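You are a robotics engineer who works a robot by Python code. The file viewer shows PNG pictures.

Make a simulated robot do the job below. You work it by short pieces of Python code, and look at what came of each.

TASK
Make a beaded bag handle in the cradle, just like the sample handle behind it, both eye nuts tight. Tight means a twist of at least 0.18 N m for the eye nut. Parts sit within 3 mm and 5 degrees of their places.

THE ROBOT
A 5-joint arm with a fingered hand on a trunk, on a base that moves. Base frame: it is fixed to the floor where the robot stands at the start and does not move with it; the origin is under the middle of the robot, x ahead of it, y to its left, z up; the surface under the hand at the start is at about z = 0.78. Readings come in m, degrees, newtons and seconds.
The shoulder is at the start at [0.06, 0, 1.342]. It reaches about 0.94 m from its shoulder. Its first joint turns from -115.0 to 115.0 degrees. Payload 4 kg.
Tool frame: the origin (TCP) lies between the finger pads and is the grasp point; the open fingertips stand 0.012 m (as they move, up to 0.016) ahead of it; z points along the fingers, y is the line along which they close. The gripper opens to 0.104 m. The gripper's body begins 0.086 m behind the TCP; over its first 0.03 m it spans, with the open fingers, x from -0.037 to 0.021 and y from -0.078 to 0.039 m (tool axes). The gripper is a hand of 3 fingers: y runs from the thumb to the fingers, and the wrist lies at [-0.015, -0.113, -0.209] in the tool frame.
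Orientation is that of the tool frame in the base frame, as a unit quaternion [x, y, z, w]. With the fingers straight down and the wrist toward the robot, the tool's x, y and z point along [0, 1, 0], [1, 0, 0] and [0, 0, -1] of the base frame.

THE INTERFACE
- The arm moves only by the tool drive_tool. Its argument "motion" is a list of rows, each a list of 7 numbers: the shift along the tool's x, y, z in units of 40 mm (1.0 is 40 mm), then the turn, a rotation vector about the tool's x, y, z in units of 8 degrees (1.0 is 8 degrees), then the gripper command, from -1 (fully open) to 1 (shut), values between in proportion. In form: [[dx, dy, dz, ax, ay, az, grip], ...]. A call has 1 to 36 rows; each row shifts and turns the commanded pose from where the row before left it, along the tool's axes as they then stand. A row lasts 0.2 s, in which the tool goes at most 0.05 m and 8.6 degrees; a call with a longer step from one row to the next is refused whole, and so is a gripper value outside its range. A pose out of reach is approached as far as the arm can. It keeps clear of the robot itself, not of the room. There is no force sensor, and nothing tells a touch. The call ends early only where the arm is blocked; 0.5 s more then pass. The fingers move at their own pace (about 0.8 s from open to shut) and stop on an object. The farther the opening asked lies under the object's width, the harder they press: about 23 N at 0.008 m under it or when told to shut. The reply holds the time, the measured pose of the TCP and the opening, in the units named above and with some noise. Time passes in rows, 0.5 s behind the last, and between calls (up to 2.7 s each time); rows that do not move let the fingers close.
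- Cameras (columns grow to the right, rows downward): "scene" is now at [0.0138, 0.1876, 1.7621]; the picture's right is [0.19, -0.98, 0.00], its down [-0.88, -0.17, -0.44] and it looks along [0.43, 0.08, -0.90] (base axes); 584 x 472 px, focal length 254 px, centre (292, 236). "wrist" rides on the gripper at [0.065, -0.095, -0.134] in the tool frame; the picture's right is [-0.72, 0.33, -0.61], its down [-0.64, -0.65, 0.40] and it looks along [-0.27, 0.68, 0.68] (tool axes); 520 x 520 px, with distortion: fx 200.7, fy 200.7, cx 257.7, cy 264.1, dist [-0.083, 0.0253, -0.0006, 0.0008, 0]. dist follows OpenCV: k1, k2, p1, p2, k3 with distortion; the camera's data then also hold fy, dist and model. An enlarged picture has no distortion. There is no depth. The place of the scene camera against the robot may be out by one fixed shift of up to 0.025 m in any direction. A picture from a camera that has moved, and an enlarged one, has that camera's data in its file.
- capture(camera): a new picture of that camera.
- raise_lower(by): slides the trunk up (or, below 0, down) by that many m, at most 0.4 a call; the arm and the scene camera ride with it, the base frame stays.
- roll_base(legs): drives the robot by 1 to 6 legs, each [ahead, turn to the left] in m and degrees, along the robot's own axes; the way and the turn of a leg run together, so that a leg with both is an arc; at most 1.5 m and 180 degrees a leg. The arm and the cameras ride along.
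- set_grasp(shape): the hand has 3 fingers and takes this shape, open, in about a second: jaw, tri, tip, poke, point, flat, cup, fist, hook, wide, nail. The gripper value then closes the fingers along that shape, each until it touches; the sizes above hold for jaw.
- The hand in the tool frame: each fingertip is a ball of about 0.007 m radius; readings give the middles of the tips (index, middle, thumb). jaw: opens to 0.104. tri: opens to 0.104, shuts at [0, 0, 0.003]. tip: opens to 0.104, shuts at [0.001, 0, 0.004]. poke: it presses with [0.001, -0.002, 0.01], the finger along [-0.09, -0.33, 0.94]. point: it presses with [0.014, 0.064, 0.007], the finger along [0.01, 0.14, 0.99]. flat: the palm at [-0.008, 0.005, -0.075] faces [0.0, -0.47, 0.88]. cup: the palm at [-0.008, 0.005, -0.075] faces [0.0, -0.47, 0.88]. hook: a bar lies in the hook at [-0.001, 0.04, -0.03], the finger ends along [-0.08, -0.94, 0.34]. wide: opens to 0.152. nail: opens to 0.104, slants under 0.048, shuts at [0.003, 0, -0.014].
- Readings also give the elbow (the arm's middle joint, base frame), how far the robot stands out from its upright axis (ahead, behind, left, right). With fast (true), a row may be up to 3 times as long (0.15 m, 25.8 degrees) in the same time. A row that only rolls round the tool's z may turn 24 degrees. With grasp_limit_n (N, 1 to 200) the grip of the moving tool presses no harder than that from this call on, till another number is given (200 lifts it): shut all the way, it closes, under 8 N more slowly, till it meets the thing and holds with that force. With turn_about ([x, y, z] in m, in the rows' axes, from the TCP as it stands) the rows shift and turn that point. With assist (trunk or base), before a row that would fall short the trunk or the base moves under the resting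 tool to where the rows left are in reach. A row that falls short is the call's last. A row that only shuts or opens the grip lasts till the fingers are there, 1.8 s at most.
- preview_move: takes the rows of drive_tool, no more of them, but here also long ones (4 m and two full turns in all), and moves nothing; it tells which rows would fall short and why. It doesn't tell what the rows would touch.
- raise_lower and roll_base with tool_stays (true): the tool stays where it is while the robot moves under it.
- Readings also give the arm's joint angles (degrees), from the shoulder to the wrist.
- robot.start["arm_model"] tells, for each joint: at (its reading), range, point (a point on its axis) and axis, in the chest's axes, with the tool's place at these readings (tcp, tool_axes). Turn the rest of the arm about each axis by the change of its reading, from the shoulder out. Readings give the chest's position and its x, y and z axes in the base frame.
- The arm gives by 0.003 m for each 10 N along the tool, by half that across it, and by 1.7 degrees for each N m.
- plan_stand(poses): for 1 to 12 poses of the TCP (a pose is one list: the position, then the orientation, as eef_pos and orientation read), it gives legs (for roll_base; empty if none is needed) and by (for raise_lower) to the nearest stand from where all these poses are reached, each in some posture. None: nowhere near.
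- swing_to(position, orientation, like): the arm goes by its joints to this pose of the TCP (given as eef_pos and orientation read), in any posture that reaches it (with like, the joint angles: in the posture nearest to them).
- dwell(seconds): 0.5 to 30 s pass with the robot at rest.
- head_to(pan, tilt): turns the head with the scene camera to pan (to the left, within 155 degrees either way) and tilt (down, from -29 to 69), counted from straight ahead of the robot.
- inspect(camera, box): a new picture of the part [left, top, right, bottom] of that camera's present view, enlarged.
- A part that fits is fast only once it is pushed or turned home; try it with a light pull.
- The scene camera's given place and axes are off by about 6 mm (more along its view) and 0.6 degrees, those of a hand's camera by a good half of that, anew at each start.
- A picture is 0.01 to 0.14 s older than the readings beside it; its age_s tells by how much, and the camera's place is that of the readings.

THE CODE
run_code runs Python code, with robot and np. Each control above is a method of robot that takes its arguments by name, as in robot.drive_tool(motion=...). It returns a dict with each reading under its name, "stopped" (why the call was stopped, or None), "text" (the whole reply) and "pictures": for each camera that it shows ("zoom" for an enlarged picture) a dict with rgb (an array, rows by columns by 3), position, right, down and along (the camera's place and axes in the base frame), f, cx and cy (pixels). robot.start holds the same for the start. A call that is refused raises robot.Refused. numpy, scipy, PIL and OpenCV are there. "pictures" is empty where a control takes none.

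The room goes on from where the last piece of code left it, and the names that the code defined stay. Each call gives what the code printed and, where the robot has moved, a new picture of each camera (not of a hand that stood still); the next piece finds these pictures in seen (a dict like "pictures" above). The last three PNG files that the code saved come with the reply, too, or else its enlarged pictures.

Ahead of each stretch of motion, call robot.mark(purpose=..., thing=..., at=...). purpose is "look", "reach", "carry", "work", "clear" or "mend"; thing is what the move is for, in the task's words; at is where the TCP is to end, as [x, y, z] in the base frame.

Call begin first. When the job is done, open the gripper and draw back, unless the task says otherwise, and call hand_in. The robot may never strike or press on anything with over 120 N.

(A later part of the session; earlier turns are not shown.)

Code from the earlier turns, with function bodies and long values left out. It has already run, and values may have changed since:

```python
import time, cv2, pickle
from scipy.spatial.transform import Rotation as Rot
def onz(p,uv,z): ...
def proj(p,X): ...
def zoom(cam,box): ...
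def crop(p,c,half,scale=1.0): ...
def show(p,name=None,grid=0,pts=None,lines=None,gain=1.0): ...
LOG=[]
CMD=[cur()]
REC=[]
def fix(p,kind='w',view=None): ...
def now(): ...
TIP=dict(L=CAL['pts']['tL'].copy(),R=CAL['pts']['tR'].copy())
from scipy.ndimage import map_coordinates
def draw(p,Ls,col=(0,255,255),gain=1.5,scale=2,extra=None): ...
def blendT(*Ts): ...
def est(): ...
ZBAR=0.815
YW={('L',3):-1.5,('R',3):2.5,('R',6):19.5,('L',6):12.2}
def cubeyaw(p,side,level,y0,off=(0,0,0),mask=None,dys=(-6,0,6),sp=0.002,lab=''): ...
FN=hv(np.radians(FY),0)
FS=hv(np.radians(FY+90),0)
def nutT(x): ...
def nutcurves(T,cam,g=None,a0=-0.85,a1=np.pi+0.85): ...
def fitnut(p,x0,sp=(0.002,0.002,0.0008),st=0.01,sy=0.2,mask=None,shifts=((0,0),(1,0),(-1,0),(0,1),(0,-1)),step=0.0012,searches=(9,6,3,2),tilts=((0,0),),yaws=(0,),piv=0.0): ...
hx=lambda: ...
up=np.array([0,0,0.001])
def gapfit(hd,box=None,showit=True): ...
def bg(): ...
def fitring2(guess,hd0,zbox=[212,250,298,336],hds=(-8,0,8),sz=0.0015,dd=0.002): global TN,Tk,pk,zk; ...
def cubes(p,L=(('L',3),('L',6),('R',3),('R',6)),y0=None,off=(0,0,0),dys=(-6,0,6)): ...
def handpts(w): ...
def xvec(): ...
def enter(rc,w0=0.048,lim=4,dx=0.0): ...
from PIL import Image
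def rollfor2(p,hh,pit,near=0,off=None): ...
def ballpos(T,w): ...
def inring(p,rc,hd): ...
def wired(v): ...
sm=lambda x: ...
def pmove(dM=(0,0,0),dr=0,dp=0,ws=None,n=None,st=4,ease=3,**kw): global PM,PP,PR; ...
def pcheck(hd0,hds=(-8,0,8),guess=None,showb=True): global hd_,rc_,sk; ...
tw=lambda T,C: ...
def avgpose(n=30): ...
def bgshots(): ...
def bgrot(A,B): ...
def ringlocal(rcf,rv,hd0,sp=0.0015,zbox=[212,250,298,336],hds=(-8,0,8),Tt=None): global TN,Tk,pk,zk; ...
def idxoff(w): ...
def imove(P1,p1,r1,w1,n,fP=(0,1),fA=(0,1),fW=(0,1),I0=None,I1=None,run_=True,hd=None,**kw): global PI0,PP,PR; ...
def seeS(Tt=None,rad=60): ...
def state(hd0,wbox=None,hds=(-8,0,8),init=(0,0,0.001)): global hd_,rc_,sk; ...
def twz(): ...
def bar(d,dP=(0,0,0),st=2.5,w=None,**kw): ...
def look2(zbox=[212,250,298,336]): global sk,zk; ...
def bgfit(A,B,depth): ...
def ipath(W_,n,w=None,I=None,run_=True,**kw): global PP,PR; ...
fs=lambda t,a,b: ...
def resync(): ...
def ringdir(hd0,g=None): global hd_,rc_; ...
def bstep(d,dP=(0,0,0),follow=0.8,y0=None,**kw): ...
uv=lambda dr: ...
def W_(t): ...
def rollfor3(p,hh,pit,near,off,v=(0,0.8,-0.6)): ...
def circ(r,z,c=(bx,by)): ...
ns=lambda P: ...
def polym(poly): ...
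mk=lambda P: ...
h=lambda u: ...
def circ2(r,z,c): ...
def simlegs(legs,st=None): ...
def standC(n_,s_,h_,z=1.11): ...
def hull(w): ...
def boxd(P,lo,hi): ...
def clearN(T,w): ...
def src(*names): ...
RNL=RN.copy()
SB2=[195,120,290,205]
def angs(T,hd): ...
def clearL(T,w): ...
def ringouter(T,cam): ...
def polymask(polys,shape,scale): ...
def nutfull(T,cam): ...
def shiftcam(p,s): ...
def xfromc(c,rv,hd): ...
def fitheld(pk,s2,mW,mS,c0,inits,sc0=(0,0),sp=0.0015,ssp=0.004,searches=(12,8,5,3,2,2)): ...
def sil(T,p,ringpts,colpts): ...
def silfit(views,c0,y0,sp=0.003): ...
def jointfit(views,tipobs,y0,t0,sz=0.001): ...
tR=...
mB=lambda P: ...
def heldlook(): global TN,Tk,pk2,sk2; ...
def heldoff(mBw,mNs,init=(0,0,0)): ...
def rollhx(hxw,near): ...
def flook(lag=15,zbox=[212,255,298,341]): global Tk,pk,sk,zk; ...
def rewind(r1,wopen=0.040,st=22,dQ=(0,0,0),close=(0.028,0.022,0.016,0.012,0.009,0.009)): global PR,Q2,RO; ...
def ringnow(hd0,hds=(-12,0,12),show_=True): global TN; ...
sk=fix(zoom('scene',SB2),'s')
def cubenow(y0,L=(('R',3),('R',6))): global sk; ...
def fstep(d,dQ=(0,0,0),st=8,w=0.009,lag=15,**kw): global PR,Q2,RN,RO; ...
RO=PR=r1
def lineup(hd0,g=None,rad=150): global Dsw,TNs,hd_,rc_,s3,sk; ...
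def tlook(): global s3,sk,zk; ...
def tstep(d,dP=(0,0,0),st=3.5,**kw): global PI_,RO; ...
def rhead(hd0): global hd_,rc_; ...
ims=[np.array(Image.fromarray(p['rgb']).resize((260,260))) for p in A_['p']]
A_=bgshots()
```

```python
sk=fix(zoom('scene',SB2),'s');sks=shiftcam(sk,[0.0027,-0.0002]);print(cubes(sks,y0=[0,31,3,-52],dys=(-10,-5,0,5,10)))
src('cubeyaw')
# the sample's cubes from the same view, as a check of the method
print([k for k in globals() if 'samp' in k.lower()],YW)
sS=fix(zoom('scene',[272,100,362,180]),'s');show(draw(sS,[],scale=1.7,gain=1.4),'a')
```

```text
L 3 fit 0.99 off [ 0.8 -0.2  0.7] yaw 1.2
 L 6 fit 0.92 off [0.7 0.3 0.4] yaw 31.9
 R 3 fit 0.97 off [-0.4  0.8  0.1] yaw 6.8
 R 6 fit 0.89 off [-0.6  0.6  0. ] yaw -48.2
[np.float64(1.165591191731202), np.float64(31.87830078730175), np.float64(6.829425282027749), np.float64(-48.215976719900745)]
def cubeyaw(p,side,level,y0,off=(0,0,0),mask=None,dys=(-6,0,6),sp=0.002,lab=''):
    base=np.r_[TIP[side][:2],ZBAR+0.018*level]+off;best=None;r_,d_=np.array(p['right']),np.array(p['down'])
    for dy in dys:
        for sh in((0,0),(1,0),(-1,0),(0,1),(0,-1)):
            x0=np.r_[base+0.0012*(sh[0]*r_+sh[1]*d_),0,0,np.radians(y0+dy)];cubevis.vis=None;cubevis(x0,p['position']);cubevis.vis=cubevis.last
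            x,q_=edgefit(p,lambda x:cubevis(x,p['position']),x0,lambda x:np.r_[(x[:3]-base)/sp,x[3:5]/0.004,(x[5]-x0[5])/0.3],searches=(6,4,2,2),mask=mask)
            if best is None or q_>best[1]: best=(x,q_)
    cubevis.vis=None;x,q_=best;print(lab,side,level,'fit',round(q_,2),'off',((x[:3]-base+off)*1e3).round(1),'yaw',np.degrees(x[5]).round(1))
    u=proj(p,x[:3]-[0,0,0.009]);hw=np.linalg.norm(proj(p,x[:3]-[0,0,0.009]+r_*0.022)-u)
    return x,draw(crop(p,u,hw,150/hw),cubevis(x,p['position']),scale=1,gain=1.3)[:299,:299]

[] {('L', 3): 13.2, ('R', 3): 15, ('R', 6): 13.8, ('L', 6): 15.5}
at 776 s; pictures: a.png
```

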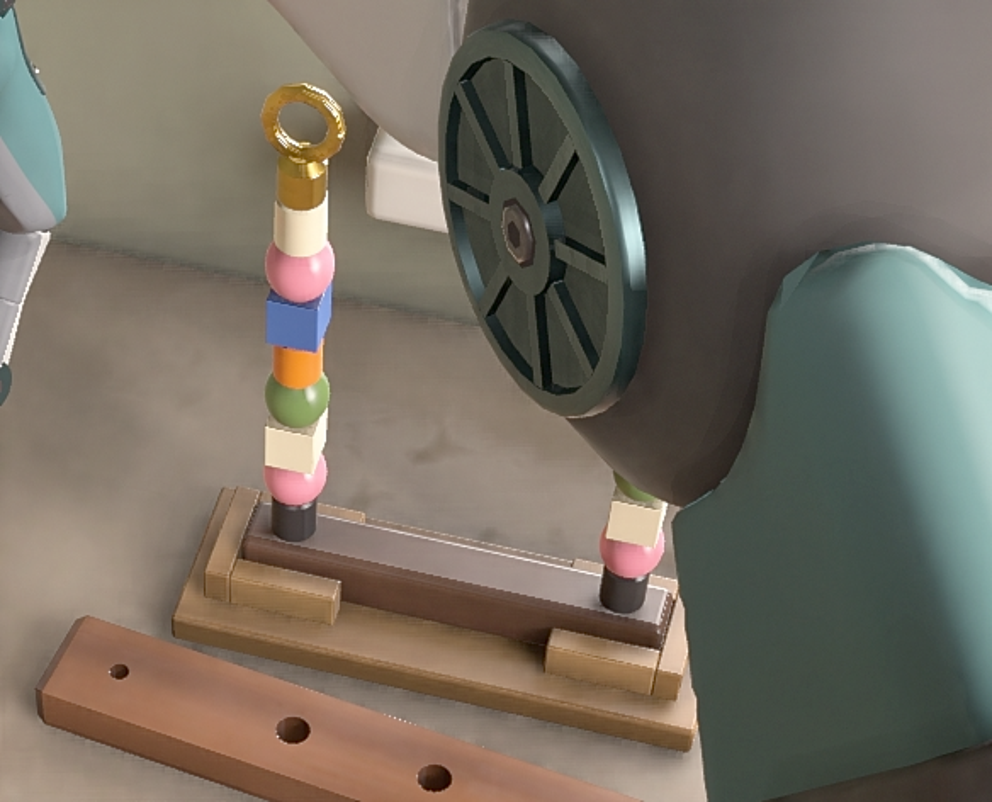

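```python
for R_ in REC[-42:]:
    v=[float(tw(R_[k],R_['cmd'])[2].round(2)) for k in('cam','eef','fk')];T=R_['cmd']
    print('hx',round(np.degrees(np.arctan2(T[1,0],T[0,0])),1),v,round(np.mean(v),2),'dz',round((R_['eef'][2,3]+R_['cam'][2,3]-2*T[2,3])*500,1),'dxy',((R_['eef'][:2,3]+R_['cam'][:2,3]-2*T[:2,3])*500).round(1))
```

```text
hx -70.6 [-0.11, 0.0, 0.0] -0.04 dz -1.2 dxy [-1.   1.9]
hx -70.6 [-0.05, -0.03, 0.07] -0.0 dz 0.4 dxy [-1.7 -0. ]
hx -126.3 [0.03, -0.04, 0.03] 0.01 dz -0.2 dxy [-1.5  1. ]
hx -21.4 [0.0, 0.02, 0.03] 0.02 dz -0.0 dxy [-1.   0.6]
hx -37.4 [-0.07, -0.03, -0.02] -0.04 dz -0.1 dxy [-1.7  0.6]
hx -98.2 [-0.09, -0.14, -0.03] -0.09 dz 0.1 dxy [-1.2  1.4]
hx -49.7 [-0.11, 0.0, -0.02] -0.04 dz 0.2 dxy [-1.8  0.6]
hx -112.2 [0.29, 0.25, 0.24] 0.26 dz 0.1 dxy [-0.8  2.3]
hx -74.6 [0.09, 0.38, 0.17] 0.21 dz -0.6 dxy [-1.2  1.4]
hx -138.8 [0.08, 0.09, 0.11] 0.09 dz -0.4 dxy [-0.8  1.9]
hx -21.4 [0.03, -0.07, 0.04] -0.0 dz -0.2 dxy [-2.7  0.5]
hx -37.1 [-0.09, 0.01, -0.07] -0.05 dz -1.1 dxy [-2.8  0.5]
hx -98.9 [-0.04, -0.02, -0.04] -0.03 dz 0.8 dxy [-2.2  1.7]
hx 114.8 [-0.17, -0.18, -0.13] -0.16 dz 0.4 dxy [-2.   1.6]
hx -21.5 [-0.01, 0.07, 0.08] 0.05 dz 0.7 dxy [-3.  -0.1]
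hx -179.3 [-0.08, 0.21, 0.05] 0.06 dz -1.5 dxy [-1.1  1.4]
hx 96.4 [-0.05, 0.02, -0.18] -0.07 dz -0.8 dxy [-1.6  1.2]
hx 36.6 [-0.21, -0.15, -0.23] -0.2 dz 0.2 dxy [-1.7  1.4]
hx -21.5 [0.11, 0.22, 0.19] 0.17 dz -1.0 dxy [-3.2  0.2]
hx 176.4 [-0.1, -0.03, -0.1] -0.08 dz -1.6 dxy [-4.1  0.9]
hx 117.1 [-0.08, -0.03, -0.01] -0.04 dz 0.0 dxy [-1.7  1.1]
hx 76.1 [-0.23, -0.13, -0.05] -0.14 dz 0.3 dxy [-2.6  1.6]
hx 36.7 [0.15, 0.04, 0.15] 0.11 dz -0.1 dxy [-2.3  0.7]
hx 8.1 [0.06, 0.06, 0.14] 0.09 dz -0.4 dxy [-2.6  0.9]
hx 8.1 [0.09, 0.16, 0.24] 0.16 dz -0.7 dxy [-2.6  1.2]
hx -135.2 [0.03, 0.16, 0.08] 0.09 dz 0.6 dxy [-4.   2.2]
hx -135.2 [-0.0, 0.16, 0.08] 0.08 dz -0.2 dxy [-2.3  1.8]
hx -135.6 [0.02, 0.1, 0.04] 0.05 dz -0.4 dxy [-3.3  2.6]
hx -135.6 [-0.03, 0.1, -0.06] 0.0 dz -0.3 dxy [-3.8  2.2]
hx -135.6 [-0.02, 0.1, -0.06] 0.01 dz -0.4 dxy [-3.9  2.2]
hx -136.2 [0.14, 0.3, 0.16] 0.2 dz -0.1 dxy [-4.8  1.8]
hx -135.8 [-0.29, -0.27, -0.28] -0.28 dz -1.1 dxy [-3.2  2.1]
hx -167.3 [0.19, 0.38, 0.25] 0.27 dz -0.4 dxy [-3.3  2.1]
hx 171.4 [0.11, 0.21, 0.16] 0.16 dz 0.3 dxy [-3.5  2.4]
hx 145.0 [0.26, 0.22, 0.26] 0.25 dz 0.2 dxy [-2.3  1.7]
hx 129.3 [-0.03, -0.08, -0.13] -0.08 dz -0.2 dxy [-3.  2.]
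hx 113.8 [-0.09, -0.11, -0.09] -0.1 dz 1.9 dxy [-3.5  2.1]
hx 105.5 [0.17, 0.12, 0.27] 0.19 dz 2.2 dxy [-1.8  1.4]
hx 98.4 [0.31, 0.44, 0.38] 0.38 dz 2.9 dxy [-2.8  1.9]
hx 92.3 [0.47, 0.4, 0.46] 0.44 dz 3.4 dxy [-3.5  2.3]
hx 87.3 [0.31, 0.36, 0.4] 0.36 dz 2.8 dxy [-3.6  1.3]
hx 79.4 [0.42, 0.52, 0.51] 0.48 dz 3.2 dxy [-3.5  1.4]
at 776 s; pictures: none, as the robot has not moved
```

```python
tstep(12,dP=np.r_[(-FN*0.0003)[:2],0.0010],st=2.2);A_=bgshots();sks=shiftcam(sk,[0.0027,-0.0002]);print(cubes(sks,L=(('R',3),('R',6)),y0=[5,-53],dys=(-5,0,5)))
```

```text
t 777.8 None open 0.003 [-38.5, 44.5, 0.0, 68.7, 0.0, 67.3, 78.5] tips [[1.3, 8.6, 3.1], [0.1, -8.6, 3.4]] cam-cmd [-3.2  1.3  1.9] eef-cmd [-4.8  1.7  2.4] hx 67.5
lag about z (cam, eef, joints) [0.6, 0.62, 0.56] mean 0.59 roll cmd-read 0.24
frame (right, down mm) L1: [ 3.  -1.2] L5: [ 3.4 -1.3] R1: [2.4 0.7] R5: [4.  0.2]
 R 3 fit 0.95 off [-0.1  0.3  0.1] yaw 6.8
 R 6 fit 1.0 off [ 0.4 -0.8 -0.1] yaw -59.4
[np.float64(6.786670754890897), np.float64(-59.39162411640454)]
at 778 s; pictures: scene, wrist, a.png
```

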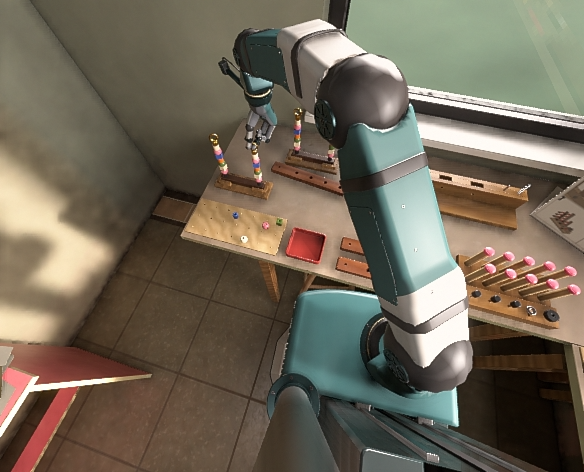

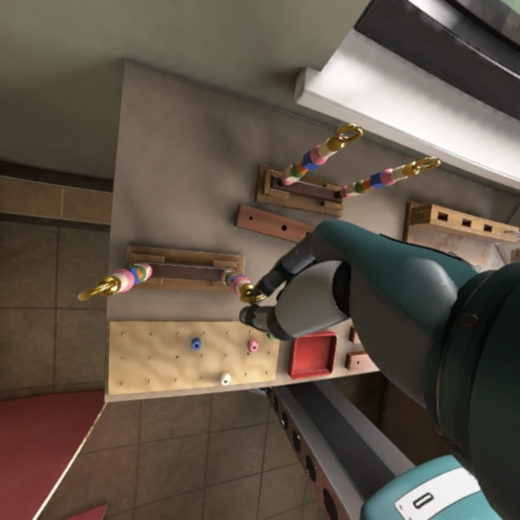

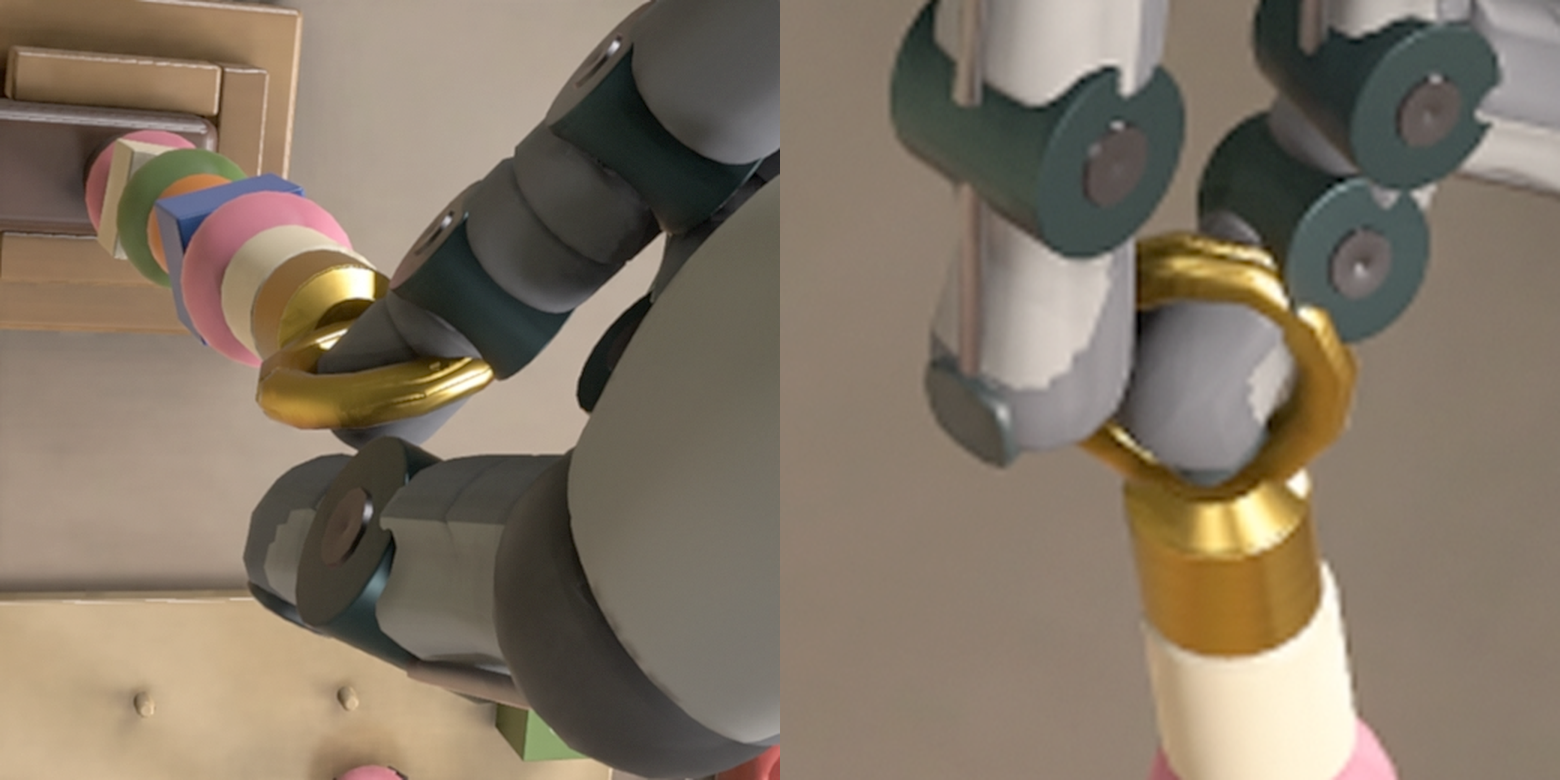

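```python
tstep(10,dP=np.r_[(FS*0.0005-FN*0.0002)[:2],0.0],st=2.2);sks=shiftcam(sk,[0.0029,-0.0002]);print(cubes(sks,L=(('R',3),('R',6)),y0=[6,-68],dys=(-5,0,5)))
```

```text
t 779.3 None open 0.0036 [-38.9, 43.5, 0.0, 70.6, 0.0, 66.5, 88.7] tips [[1.3, 8.6, 3.1], [0.1, -8.6, 3.4]] cam-cmd [-3.7  1.3  1.5] eef-cmd [-4.2  1.7  1.6] hx 57.8
lag about z (cam, eef, joints) [0.48, 0.56, 0.52] mean 0.52 roll cmd-read 0.04
frame (right, down mm) L1: [ 2.8 -0.6] L5: [ 2.8 -0.2] R1: [2. 1.] R5: [3.1 0.9]
 R 3 fit 0.97 off [-0.8  0.8 -0.2] yaw 6.5
 R 6 fit 0.91 off [-0.6 -0.4 -0.6] yaw -64.6
[np.float64(6.475668893844582), np.float64(-64.64883854076783)]
at 779 s; pictures: scene, wrist, a.png
```

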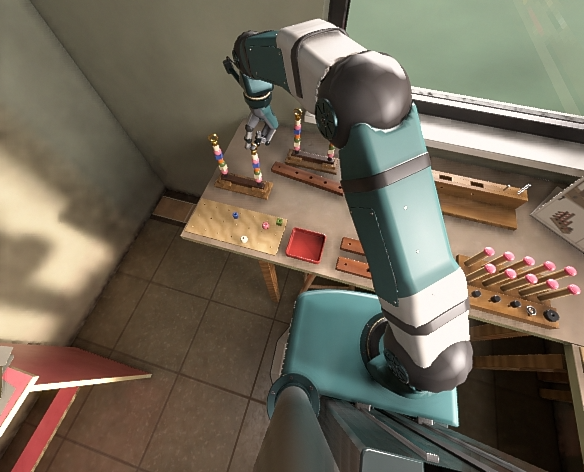

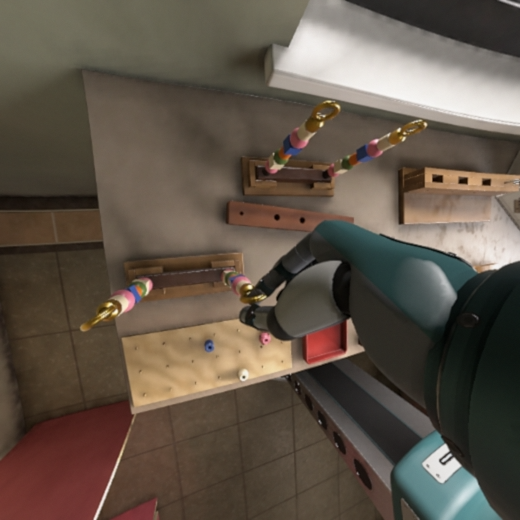

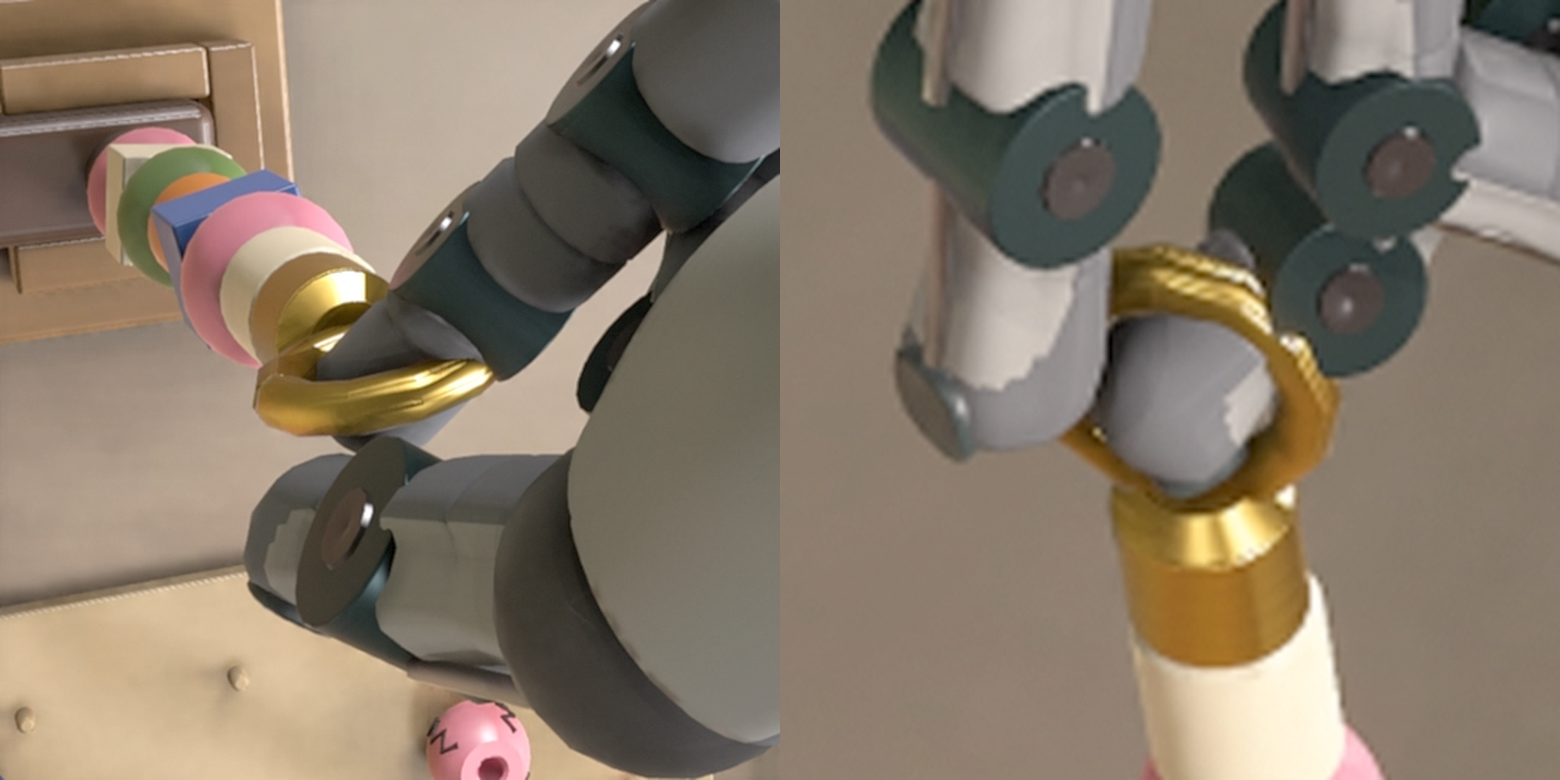

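```python
def ringS(hd0,side='R',box=[233,128,273,164],c=None):
    s3=shiftcam(fix(zoom('scene',box),'s'),[0.0037,0.0012]);c=np.r_[tR[:2],0.9592] if c is None else c
    x=fitnut(s3,np.r_[c,0,0,np.radians(hd0)],sp=(0.003,0.003,0.001),st=0.008,sy=0.3,step=0.0012,yaws=np.radians([-8,0,8]),searches=(8,5,3,2))
    show(draw(crop(s3,proj(s3,x[:3]+up*16),130),nutcurves(nutT(x),s3['position']),scale=3,gain=1.4),'b');return np.degrees(x[5])
ringS(112)
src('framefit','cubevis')
zc=fix(zoom('scene',[238,150,274,180]),'s');zcs=shiftcam(zc,[0.0029,0.0003])
x6,im6=cubeyaw(zcs,'R',6,-65,dys=(-4,0,4));x3,im3=cubeyaw(zcs,'R',3,6,dys=(-4,0,4));show(np.hstack([im6,im3]).repeat(2,0).repeat(2,1),'a')
```

```text
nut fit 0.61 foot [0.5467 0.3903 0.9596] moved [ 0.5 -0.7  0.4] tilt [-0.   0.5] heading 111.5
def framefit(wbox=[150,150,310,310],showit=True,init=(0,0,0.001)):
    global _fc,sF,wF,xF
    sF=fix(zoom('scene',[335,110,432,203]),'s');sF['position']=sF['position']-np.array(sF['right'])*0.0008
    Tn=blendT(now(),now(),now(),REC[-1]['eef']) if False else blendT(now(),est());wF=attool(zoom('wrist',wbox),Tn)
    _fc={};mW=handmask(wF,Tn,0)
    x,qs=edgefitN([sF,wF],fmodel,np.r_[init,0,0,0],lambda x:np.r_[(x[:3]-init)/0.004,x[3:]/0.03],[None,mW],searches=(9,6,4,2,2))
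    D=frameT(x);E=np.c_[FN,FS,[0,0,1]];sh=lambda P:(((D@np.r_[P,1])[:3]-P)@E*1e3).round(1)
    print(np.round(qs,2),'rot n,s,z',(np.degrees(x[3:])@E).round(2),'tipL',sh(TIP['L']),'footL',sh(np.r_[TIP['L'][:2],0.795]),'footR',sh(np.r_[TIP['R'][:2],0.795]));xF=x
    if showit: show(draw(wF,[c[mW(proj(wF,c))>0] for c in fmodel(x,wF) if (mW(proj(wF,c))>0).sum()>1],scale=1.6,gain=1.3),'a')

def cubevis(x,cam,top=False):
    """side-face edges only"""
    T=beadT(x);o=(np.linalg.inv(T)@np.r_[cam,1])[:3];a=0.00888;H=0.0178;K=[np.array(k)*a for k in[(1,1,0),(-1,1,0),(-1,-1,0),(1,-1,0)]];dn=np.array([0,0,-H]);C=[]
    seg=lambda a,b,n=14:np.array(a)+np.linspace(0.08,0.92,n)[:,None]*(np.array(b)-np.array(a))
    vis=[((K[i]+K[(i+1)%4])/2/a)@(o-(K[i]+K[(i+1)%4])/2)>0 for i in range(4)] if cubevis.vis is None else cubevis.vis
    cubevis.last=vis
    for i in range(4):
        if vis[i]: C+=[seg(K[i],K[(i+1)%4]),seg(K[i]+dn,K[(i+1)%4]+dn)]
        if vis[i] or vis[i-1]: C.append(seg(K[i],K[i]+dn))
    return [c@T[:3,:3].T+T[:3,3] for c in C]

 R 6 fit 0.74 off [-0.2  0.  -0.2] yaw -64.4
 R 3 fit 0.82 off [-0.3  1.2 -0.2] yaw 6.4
at 779 s; pictures: b.png, a.png
```

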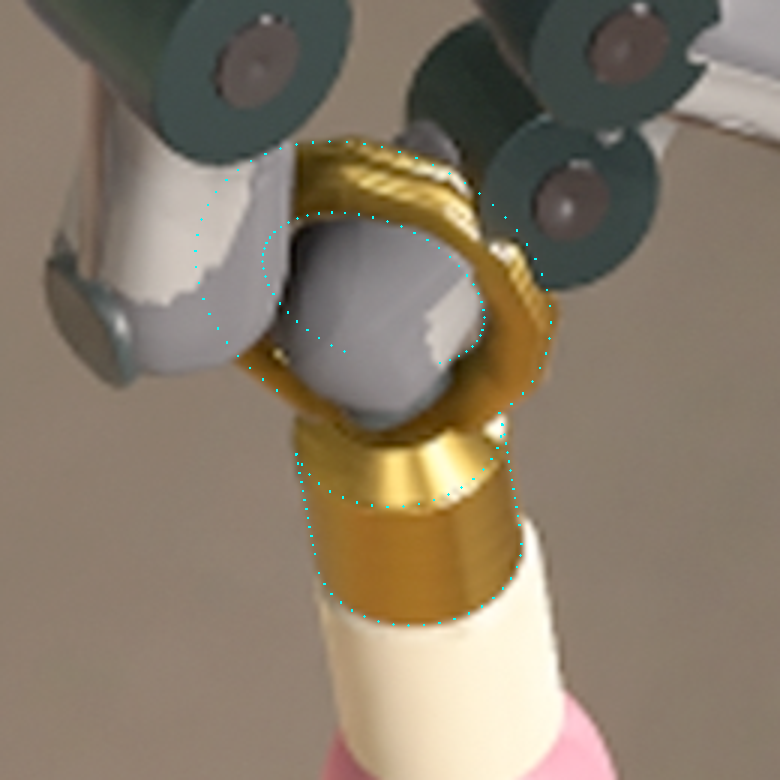

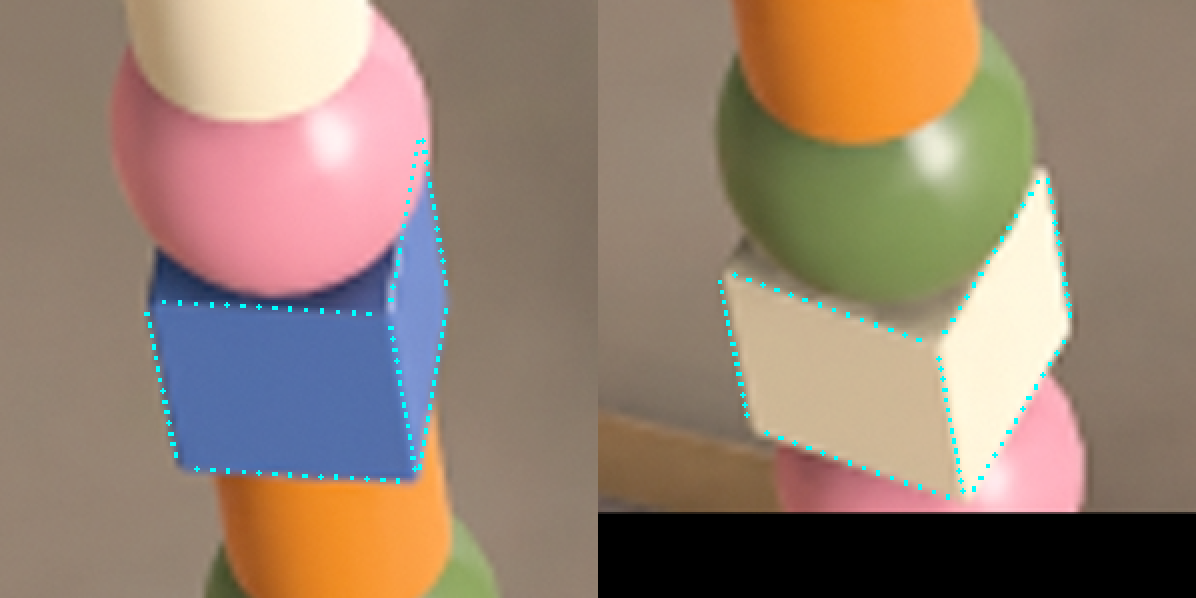

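```python
sk=fix(zoom('scene',SB2),'s')
def lineyaw(p,a,b,z,hw=4):
    g=cv2.GaussianBlur(np.log(p['rgb'].astype(np.float32)+20),(0,0),0.8);a=np.array(a,float);b=np.array(b,float);d=(b-a)/np.linalg.norm(b-a);nn=np.array([-d[1],d[0]]);P=[]
    for t in np.linspace(0,1,60):
        c=a+(b-a)*t;ts=np.arange(-hw,hw+.01,0.2);Q=c+ts[:,None]*nn-0.5;pr_=np.stack([map_coordinates(g[...,k],[Q[:,1],Q[:,0]],order=1) for k in range(3)],-1);gr=np.linalg.norm(pr_[6:]-pr_[:-6],axis=1);P.append(onz(p,c+ts[3+gr.argmax()]*nn,z)[:2])
    P=np.array(P);v=cv2.fitLine(P.astype(np.float32)*1000,cv2.DIST_HUBER,0.2,0.01,0.01).ravel();return round(np.degrees(np.arctan2(v[1],v[0]))%90,2)
show(draw(sk,[],scale=1.7,gain=1.4),'a')
print('cradle front edge',lineyaw(sk,np.array([240,627])/1.7,np.array([718,741])/1.7,0.79,hw=7),'bar rear edge',lineyaw(sk,np.array([430,528])/1.7,np.array([615,571])/1.7,ZBAR,hw=7),'bar front foot',lineyaw(sk,np.array([395,590])/1.7,np.array([580,634])/1.7,0.79,hw=7))
TIP['S']=np.r_[onz(sS,np.array([300,205])/1.7,0.952)[:2]+[0.0,0.0],0.97]
u=proj(sS,np.r_[TIP['S'][:2],ZBAR+0.018*6-0.009])*1.7;print(u)
TIP['S'][:2]=onz(sS,np.array([299,312])/1.7,ZBAR+0.018*6-0.009)[:2]
a=[cubeyaw(sS,'S',l,14) for l in(3,6)];show(np.hstack([x[1] for x in a]).repeat(2,0).repeat(2,1),'b')
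print('sample cradle',lineyaw(sS,np.array([180,625])/1.7,np.array([680,739])/1.7,0.79,hw=7))
```

```text
cradle front edge 13.81 bar rear edge 13.54 bar front foot 13.6
[297.8185 300.876 ]
 S 3 fit 0.94 off [0.6 0.2 0.3] yaw 13.0
 S 6 fit 0.92 off [0.5 0.2 0.5] yaw 12.5
sample cradle 13.9
at 779 s; pictures: a.png, b.png
```

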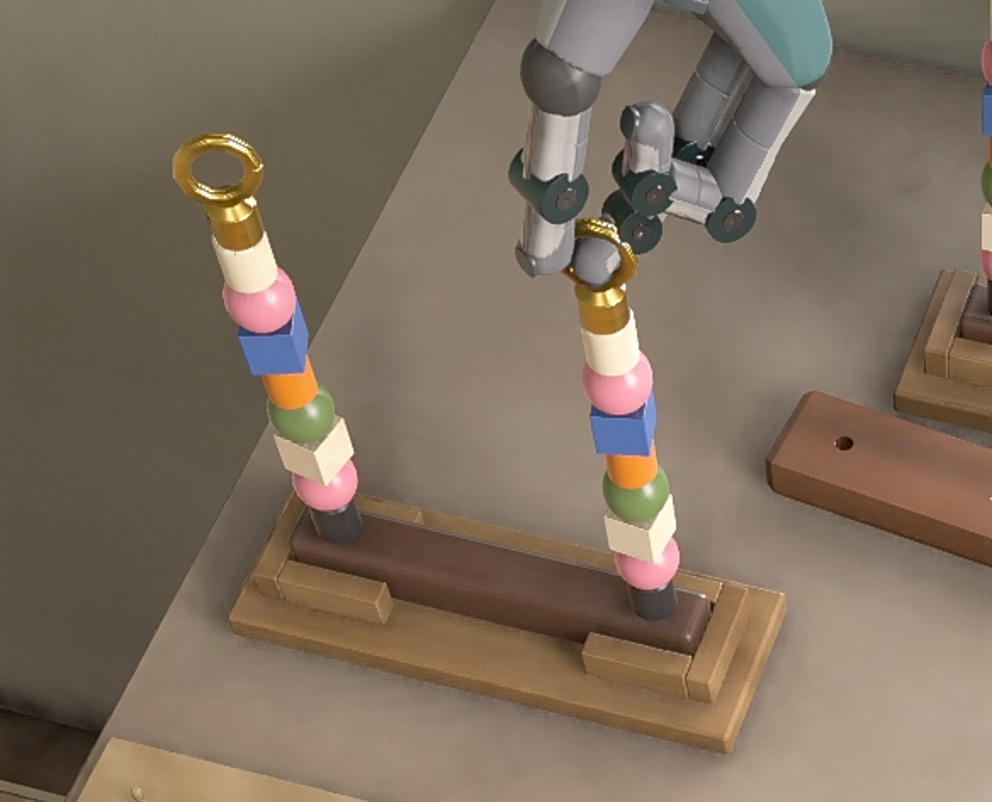

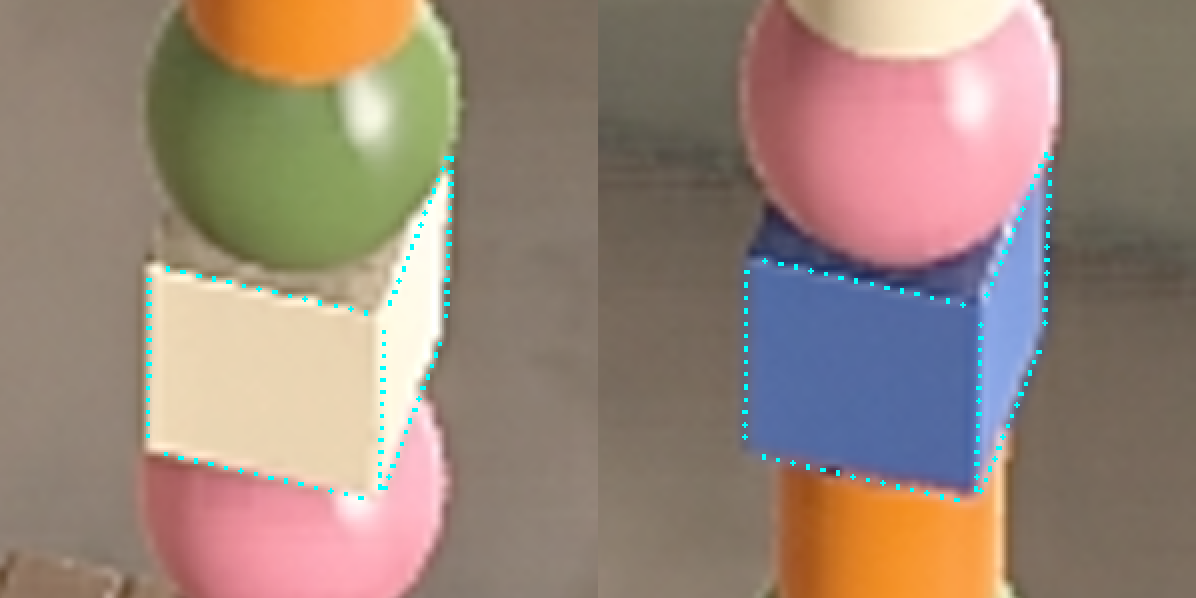

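```python
tstep(11.5,dP=np.r_[(FS*0.0002)[:2],0.0002],st=2.2);A_=bgshots()
zc=fix(zoom('scene',[238,150,274,182]),'s');zcs=shiftcam(zc,[0.0029,0.0003])
x6,im6=cubeyaw(zcs,'R',6,-73,dys=(-4,0,4));x3,im3=cubeyaw(zcs,'R',3,6,dys=(-4,0,4));ringS(100)
```

```text
t 780.8 None open 0.0037 [-39.2, 42.2, 0.0, 72.9, 0.0, 65.3, 99.8] tips [[1.3, 8.6, 3.1], [0.1, -8.6, 3.4]] cam-cmd [-3.6  1.8  2.8] eef-cmd [-4.3  1.4  1.8] hx 46.7
lag about z (cam, eef, joints) [0.82, 0.99, 0.84] mean 0.88 roll cmd-read 0.44
frame (right, down mm) L1: [ 2.5 -0.6] L5: [ 3.1 -0.1] R1: [2.3 1.1] R5: [3.5 1.3]
 R 6 fit 0.81 off [ 0.2 -0.1 -1. ] yaw -70.1
 R 3 fit 0.88 off [-0.3  0.9 -0.3] yaw 6.3
nut fit 0.66 foot [0.5467 0.3898 0.9593] moved [ 0.5 -1.2  0.1] tilt [0.2 0.6] heading 101.5
at 781 s; pictures: scene, wrist, a.png, b.png
```

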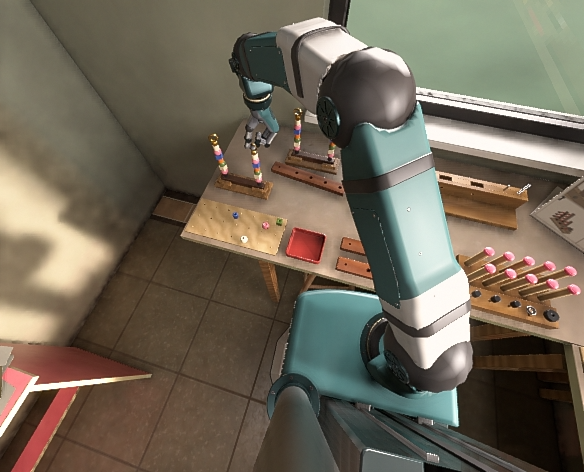

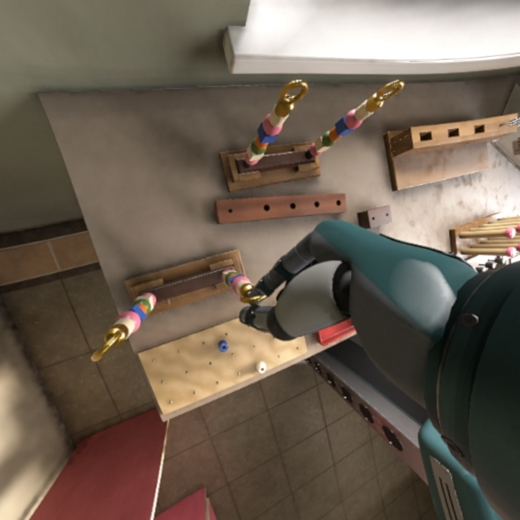

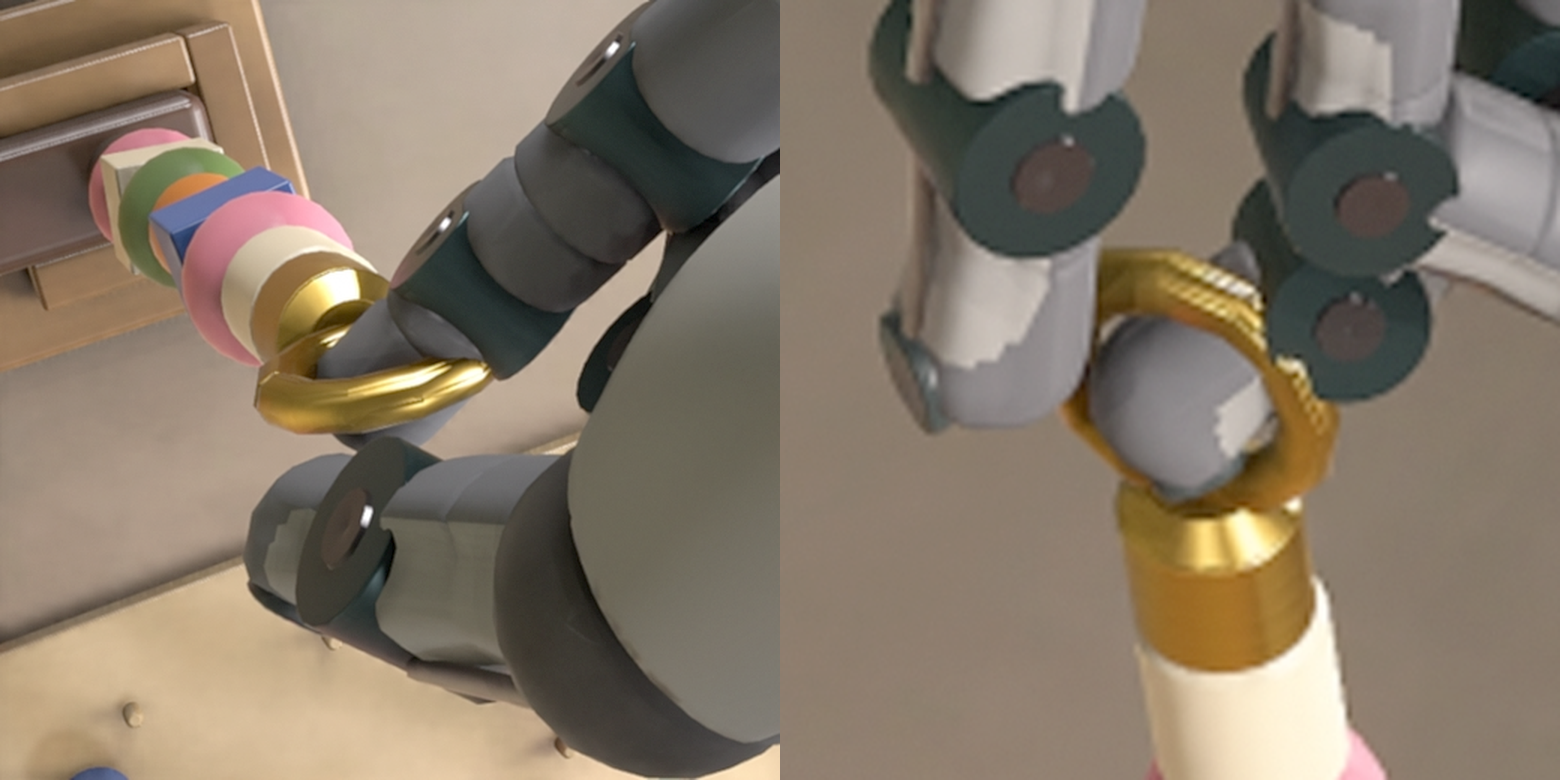

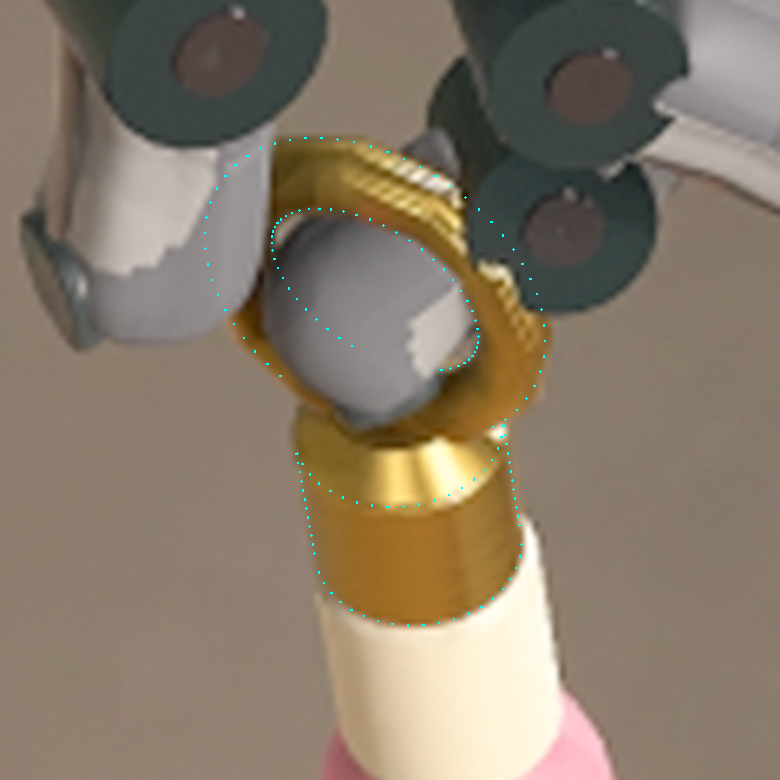

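```python
robot.mark(purpose='clear',thing='second eye nut',at=[float(v) for v in CMD[0][:3,3]])
RCt=np.array([0.0024,0.0095,0.0027]);P0_=(CMD[0]@np.r_[RCt,1])[:3];r0=PR
r=ipath(lambda t:(P0_+up*1.5*sm(t/0.4),180,r0-42*(0.35*t+0.65*sm(t)),0.003),10,I=RCt);RO=PR;twz();tlook()
zc=fix(zoom('scene',[238,150,274,182]),'s');zcs=shiftcam(zc,[0.0029,0.0003])
x6,im6=cubeyaw(zcs,'R',6,-70,dys=(-4,0,4));ringS(102)
```

```text
t 783.3 None open 0.005 [-38.4, 46.2, 0.0, 65.7, 0.0, 68.3, 58.6] tips [[0.4, 10.1, 3.6], [0.1, -8.6, 3.4]] cam-cmd [-1.   1.9  0.5] eef-cmd [-4.2  0.7  1. ] hx 87.9
lag about z (cam, eef, joints) [0.04, 0.05, 0.03] mean 0.04 roll cmd-read -0.36
frame (right, down mm) L1: [2.8 1. ] L5: [ 4.8 -3.2] R1: [ 3.3 -0. ] R5: [5.5 0.4]
 R 6 fit 0.66 off [ 3.1 -1.1  1. ] yaw -71.7
nut fit 0.39 foot [0.5457 0.3931 0.9592] moved [-0.4  2.  -0. ] tilt [-0.  -0.2] heading 99.3
at 783 s; pictures: scene, wrist, a.png, b.png
```

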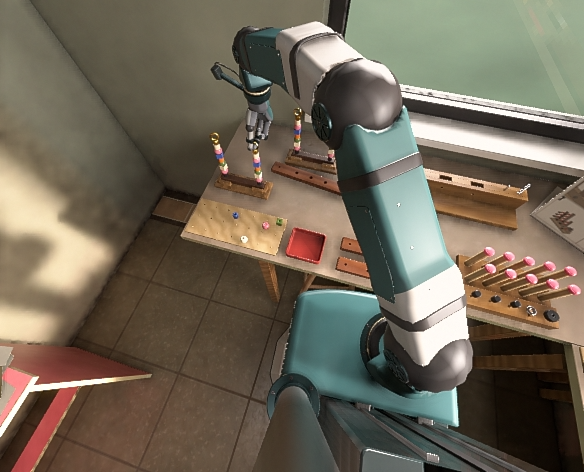

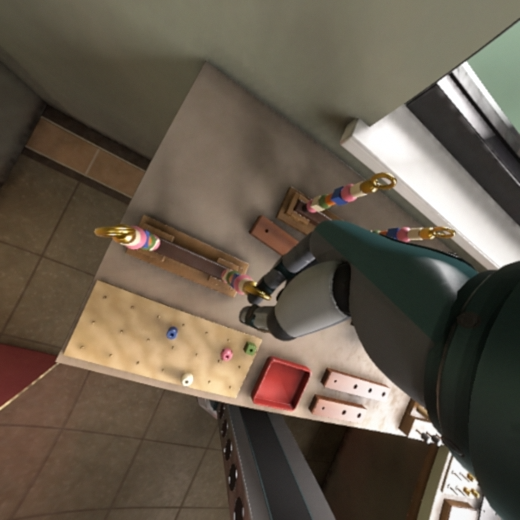

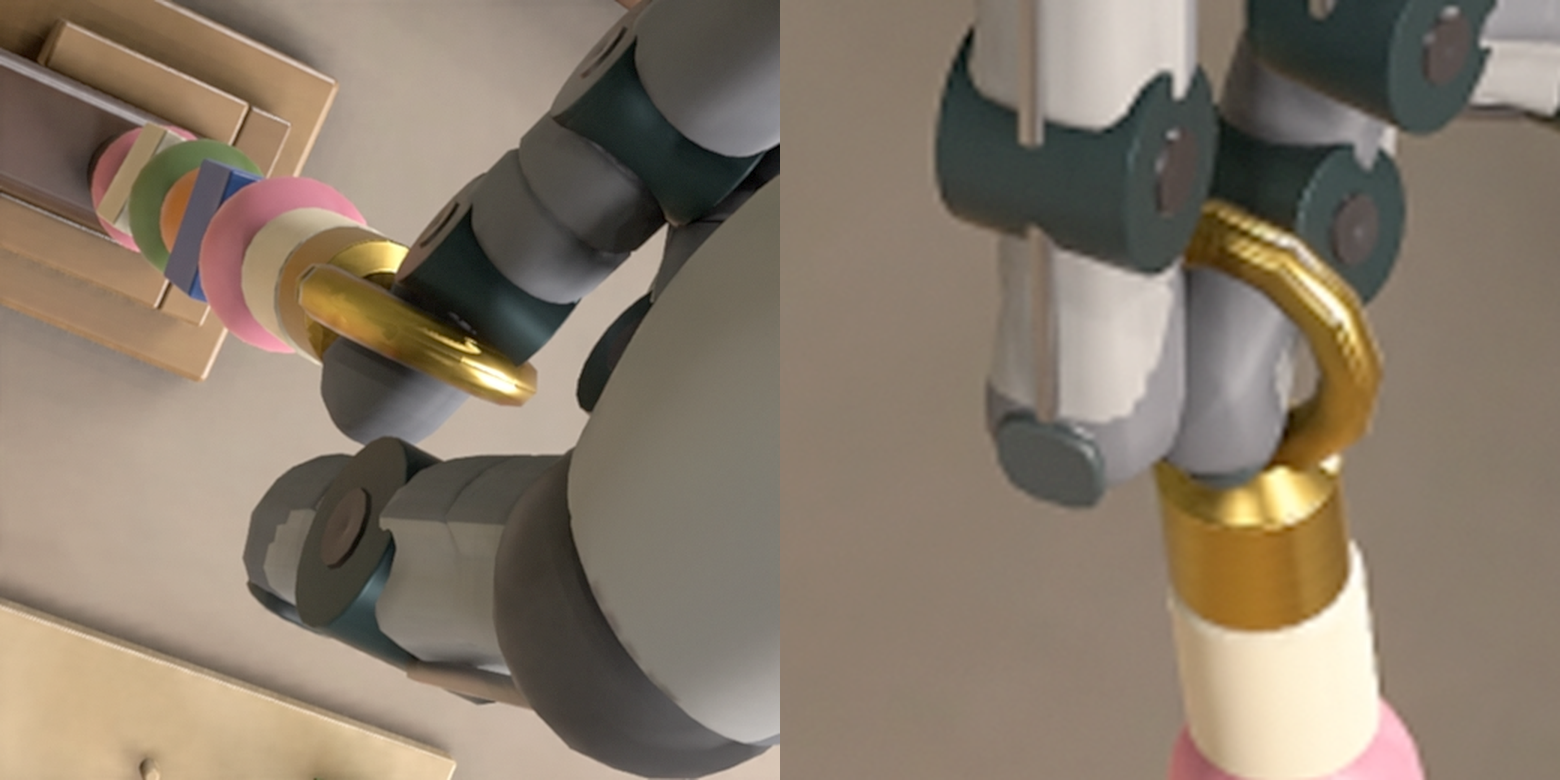

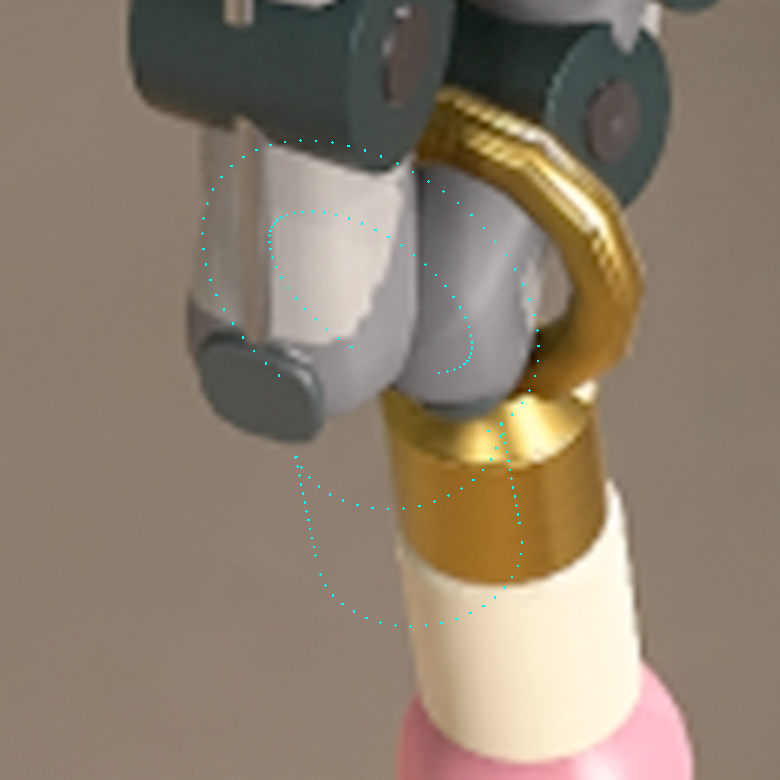

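```python
for L_ in LOG:
    if 'opening' in L_ and 'fingertips' in L_ and 572<L_['t']<612:
        T=np.eye(4);T[:3,:3]=Rot.from_quat(L_['orientation']).as_matrix();T[:3,3]=L_['eef_pos'];f=np.array(L_['fingertips'])
        I=(T@np.r_[f[0],1])[:3]-RNL;q=L_['joint angles']
        print(L_['t'],L_['opening'],'pit',round(q[1]+q[3]+q[5]),'roll',q[6],'yhead',round(np.degrees(np.arctan2(T[1,1],T[0,1]))),(f[0]*1e3).round(1).tolist(),'I n,s,z',(I@np.c_[FN,FS,[0,0,1]]*1e3).round(1))
g=(blendT(now(),est())@np.r_[0.0005,0.0150,-0.0005,1])[:3]
rc_,hd_=ringlocal(g,np.cross([0,0,1],FN*0.025),101.5,zbox=[212,250,298,336],sp=0.002,hds=(-5,0,5));print('lag',(hd_-hx())%180)
show(draw(sk,[],scale=1.7,gain=1.4),'b')
```

```text
572.4 0.0118 pit 180 roll -11.1 yhead 32 [1.1, 4.0, 0.8] I n,s,z [-4.6 -2.5  8.7]
573.7 0.0268 pit 180 roll -11.0 yhead 32 [0.2, 19.5, 3.2] I n,s,z [ 5.5 -0.3  0.5]
575.3 0.0289 pit 180 roll -11.0 yhead 32 [-0.1, 22.6, 3.7] I n,s,z [ 7.6 -0.1  0.4]
576.9 0.0249 pit 180 roll -11.2 yhead 32 [0.5, 19.6, 4.0] I n,s,z [4.7 2.3 1.5]
580.2 0.0239 pit 198 roll -49.5 yhead 86 [0.5, 19.6, 4.0] I n,s,z [-1.7 -0.1  0.4]
581.7 0.0234 pit 198 roll -49.4 yhead 86 [1.4, 18.8, 4.4] I n,s,z [2.1 4.5 2.6]
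583.4 0.0255 pit 198 roll -49.4 yhead 86 [0.4, 18.2, 3.4] I n,s,z [4.3 4.9 2.5]
585.7 0.0255 pit 205 roll -49.3 yhead 93 [0.2, 21.6, 3.7] I n,s,z [4.4 5.1 2.4]
587.2 0.0243 pit 205 roll -49.3 yhead 93 [0.0, 20.1, 4.1] I n,s,z [3.3 5.3 5.8]
590.4 0.0252 pit 205 roll -24.8 yhead 61 [0.1, 18.8, 4.3] I n,s,z [ 3.8 -0.6  2.6]
592.1 0.0254 pit 205 roll -24.6 yhead 61 [0.1, 18.8, 4.3] I n,s,z [4.4 0.7 0.6]
594.3 0.0251 pit 205 roll -24.6 yhead 61 [-0.5, 19.0, 3.2] I n,s,z [4.3 1.2 1.5]
595.8 0.0235 pit 205 roll -24.5 yhead 61 [-0.6, 20.3, 5.0] I n,s,z [ 4.   1.9 -1. ]
598.7 0.0121 pit 221 roll -16.5 yhead 72 [1.4, 12.9, 4.2] I n,s,z [3.7 1.9 2.2]
602.6 0.0224 pit 163 roll 44.8 yhead -29 [-0.3, 18.0, 3.8] I n,s,z [-42.5 -80.5  96.9]
609.3 0.0224 pit 163 roll 45.2 yhead -120 [-0.3, 18.0, 3.8] I n,s,z [-631.3 -909.4   96.7]
ring fit 0.69 off n,s,z [ 7.8 -3.1 -0.5] heading 100.9 hand 87.9 in tool [ 1.4 14.1  1.3]
  tip (along, across, up) [0.  4.7 0.5]
  tip (along, across, up) [-14.  -10.3  49.9]
  tip (along, across, up) [ 3.1 19.5 11.5]
lag 12.995339735709209
at 783 s; pictures: a.png, b.png
```

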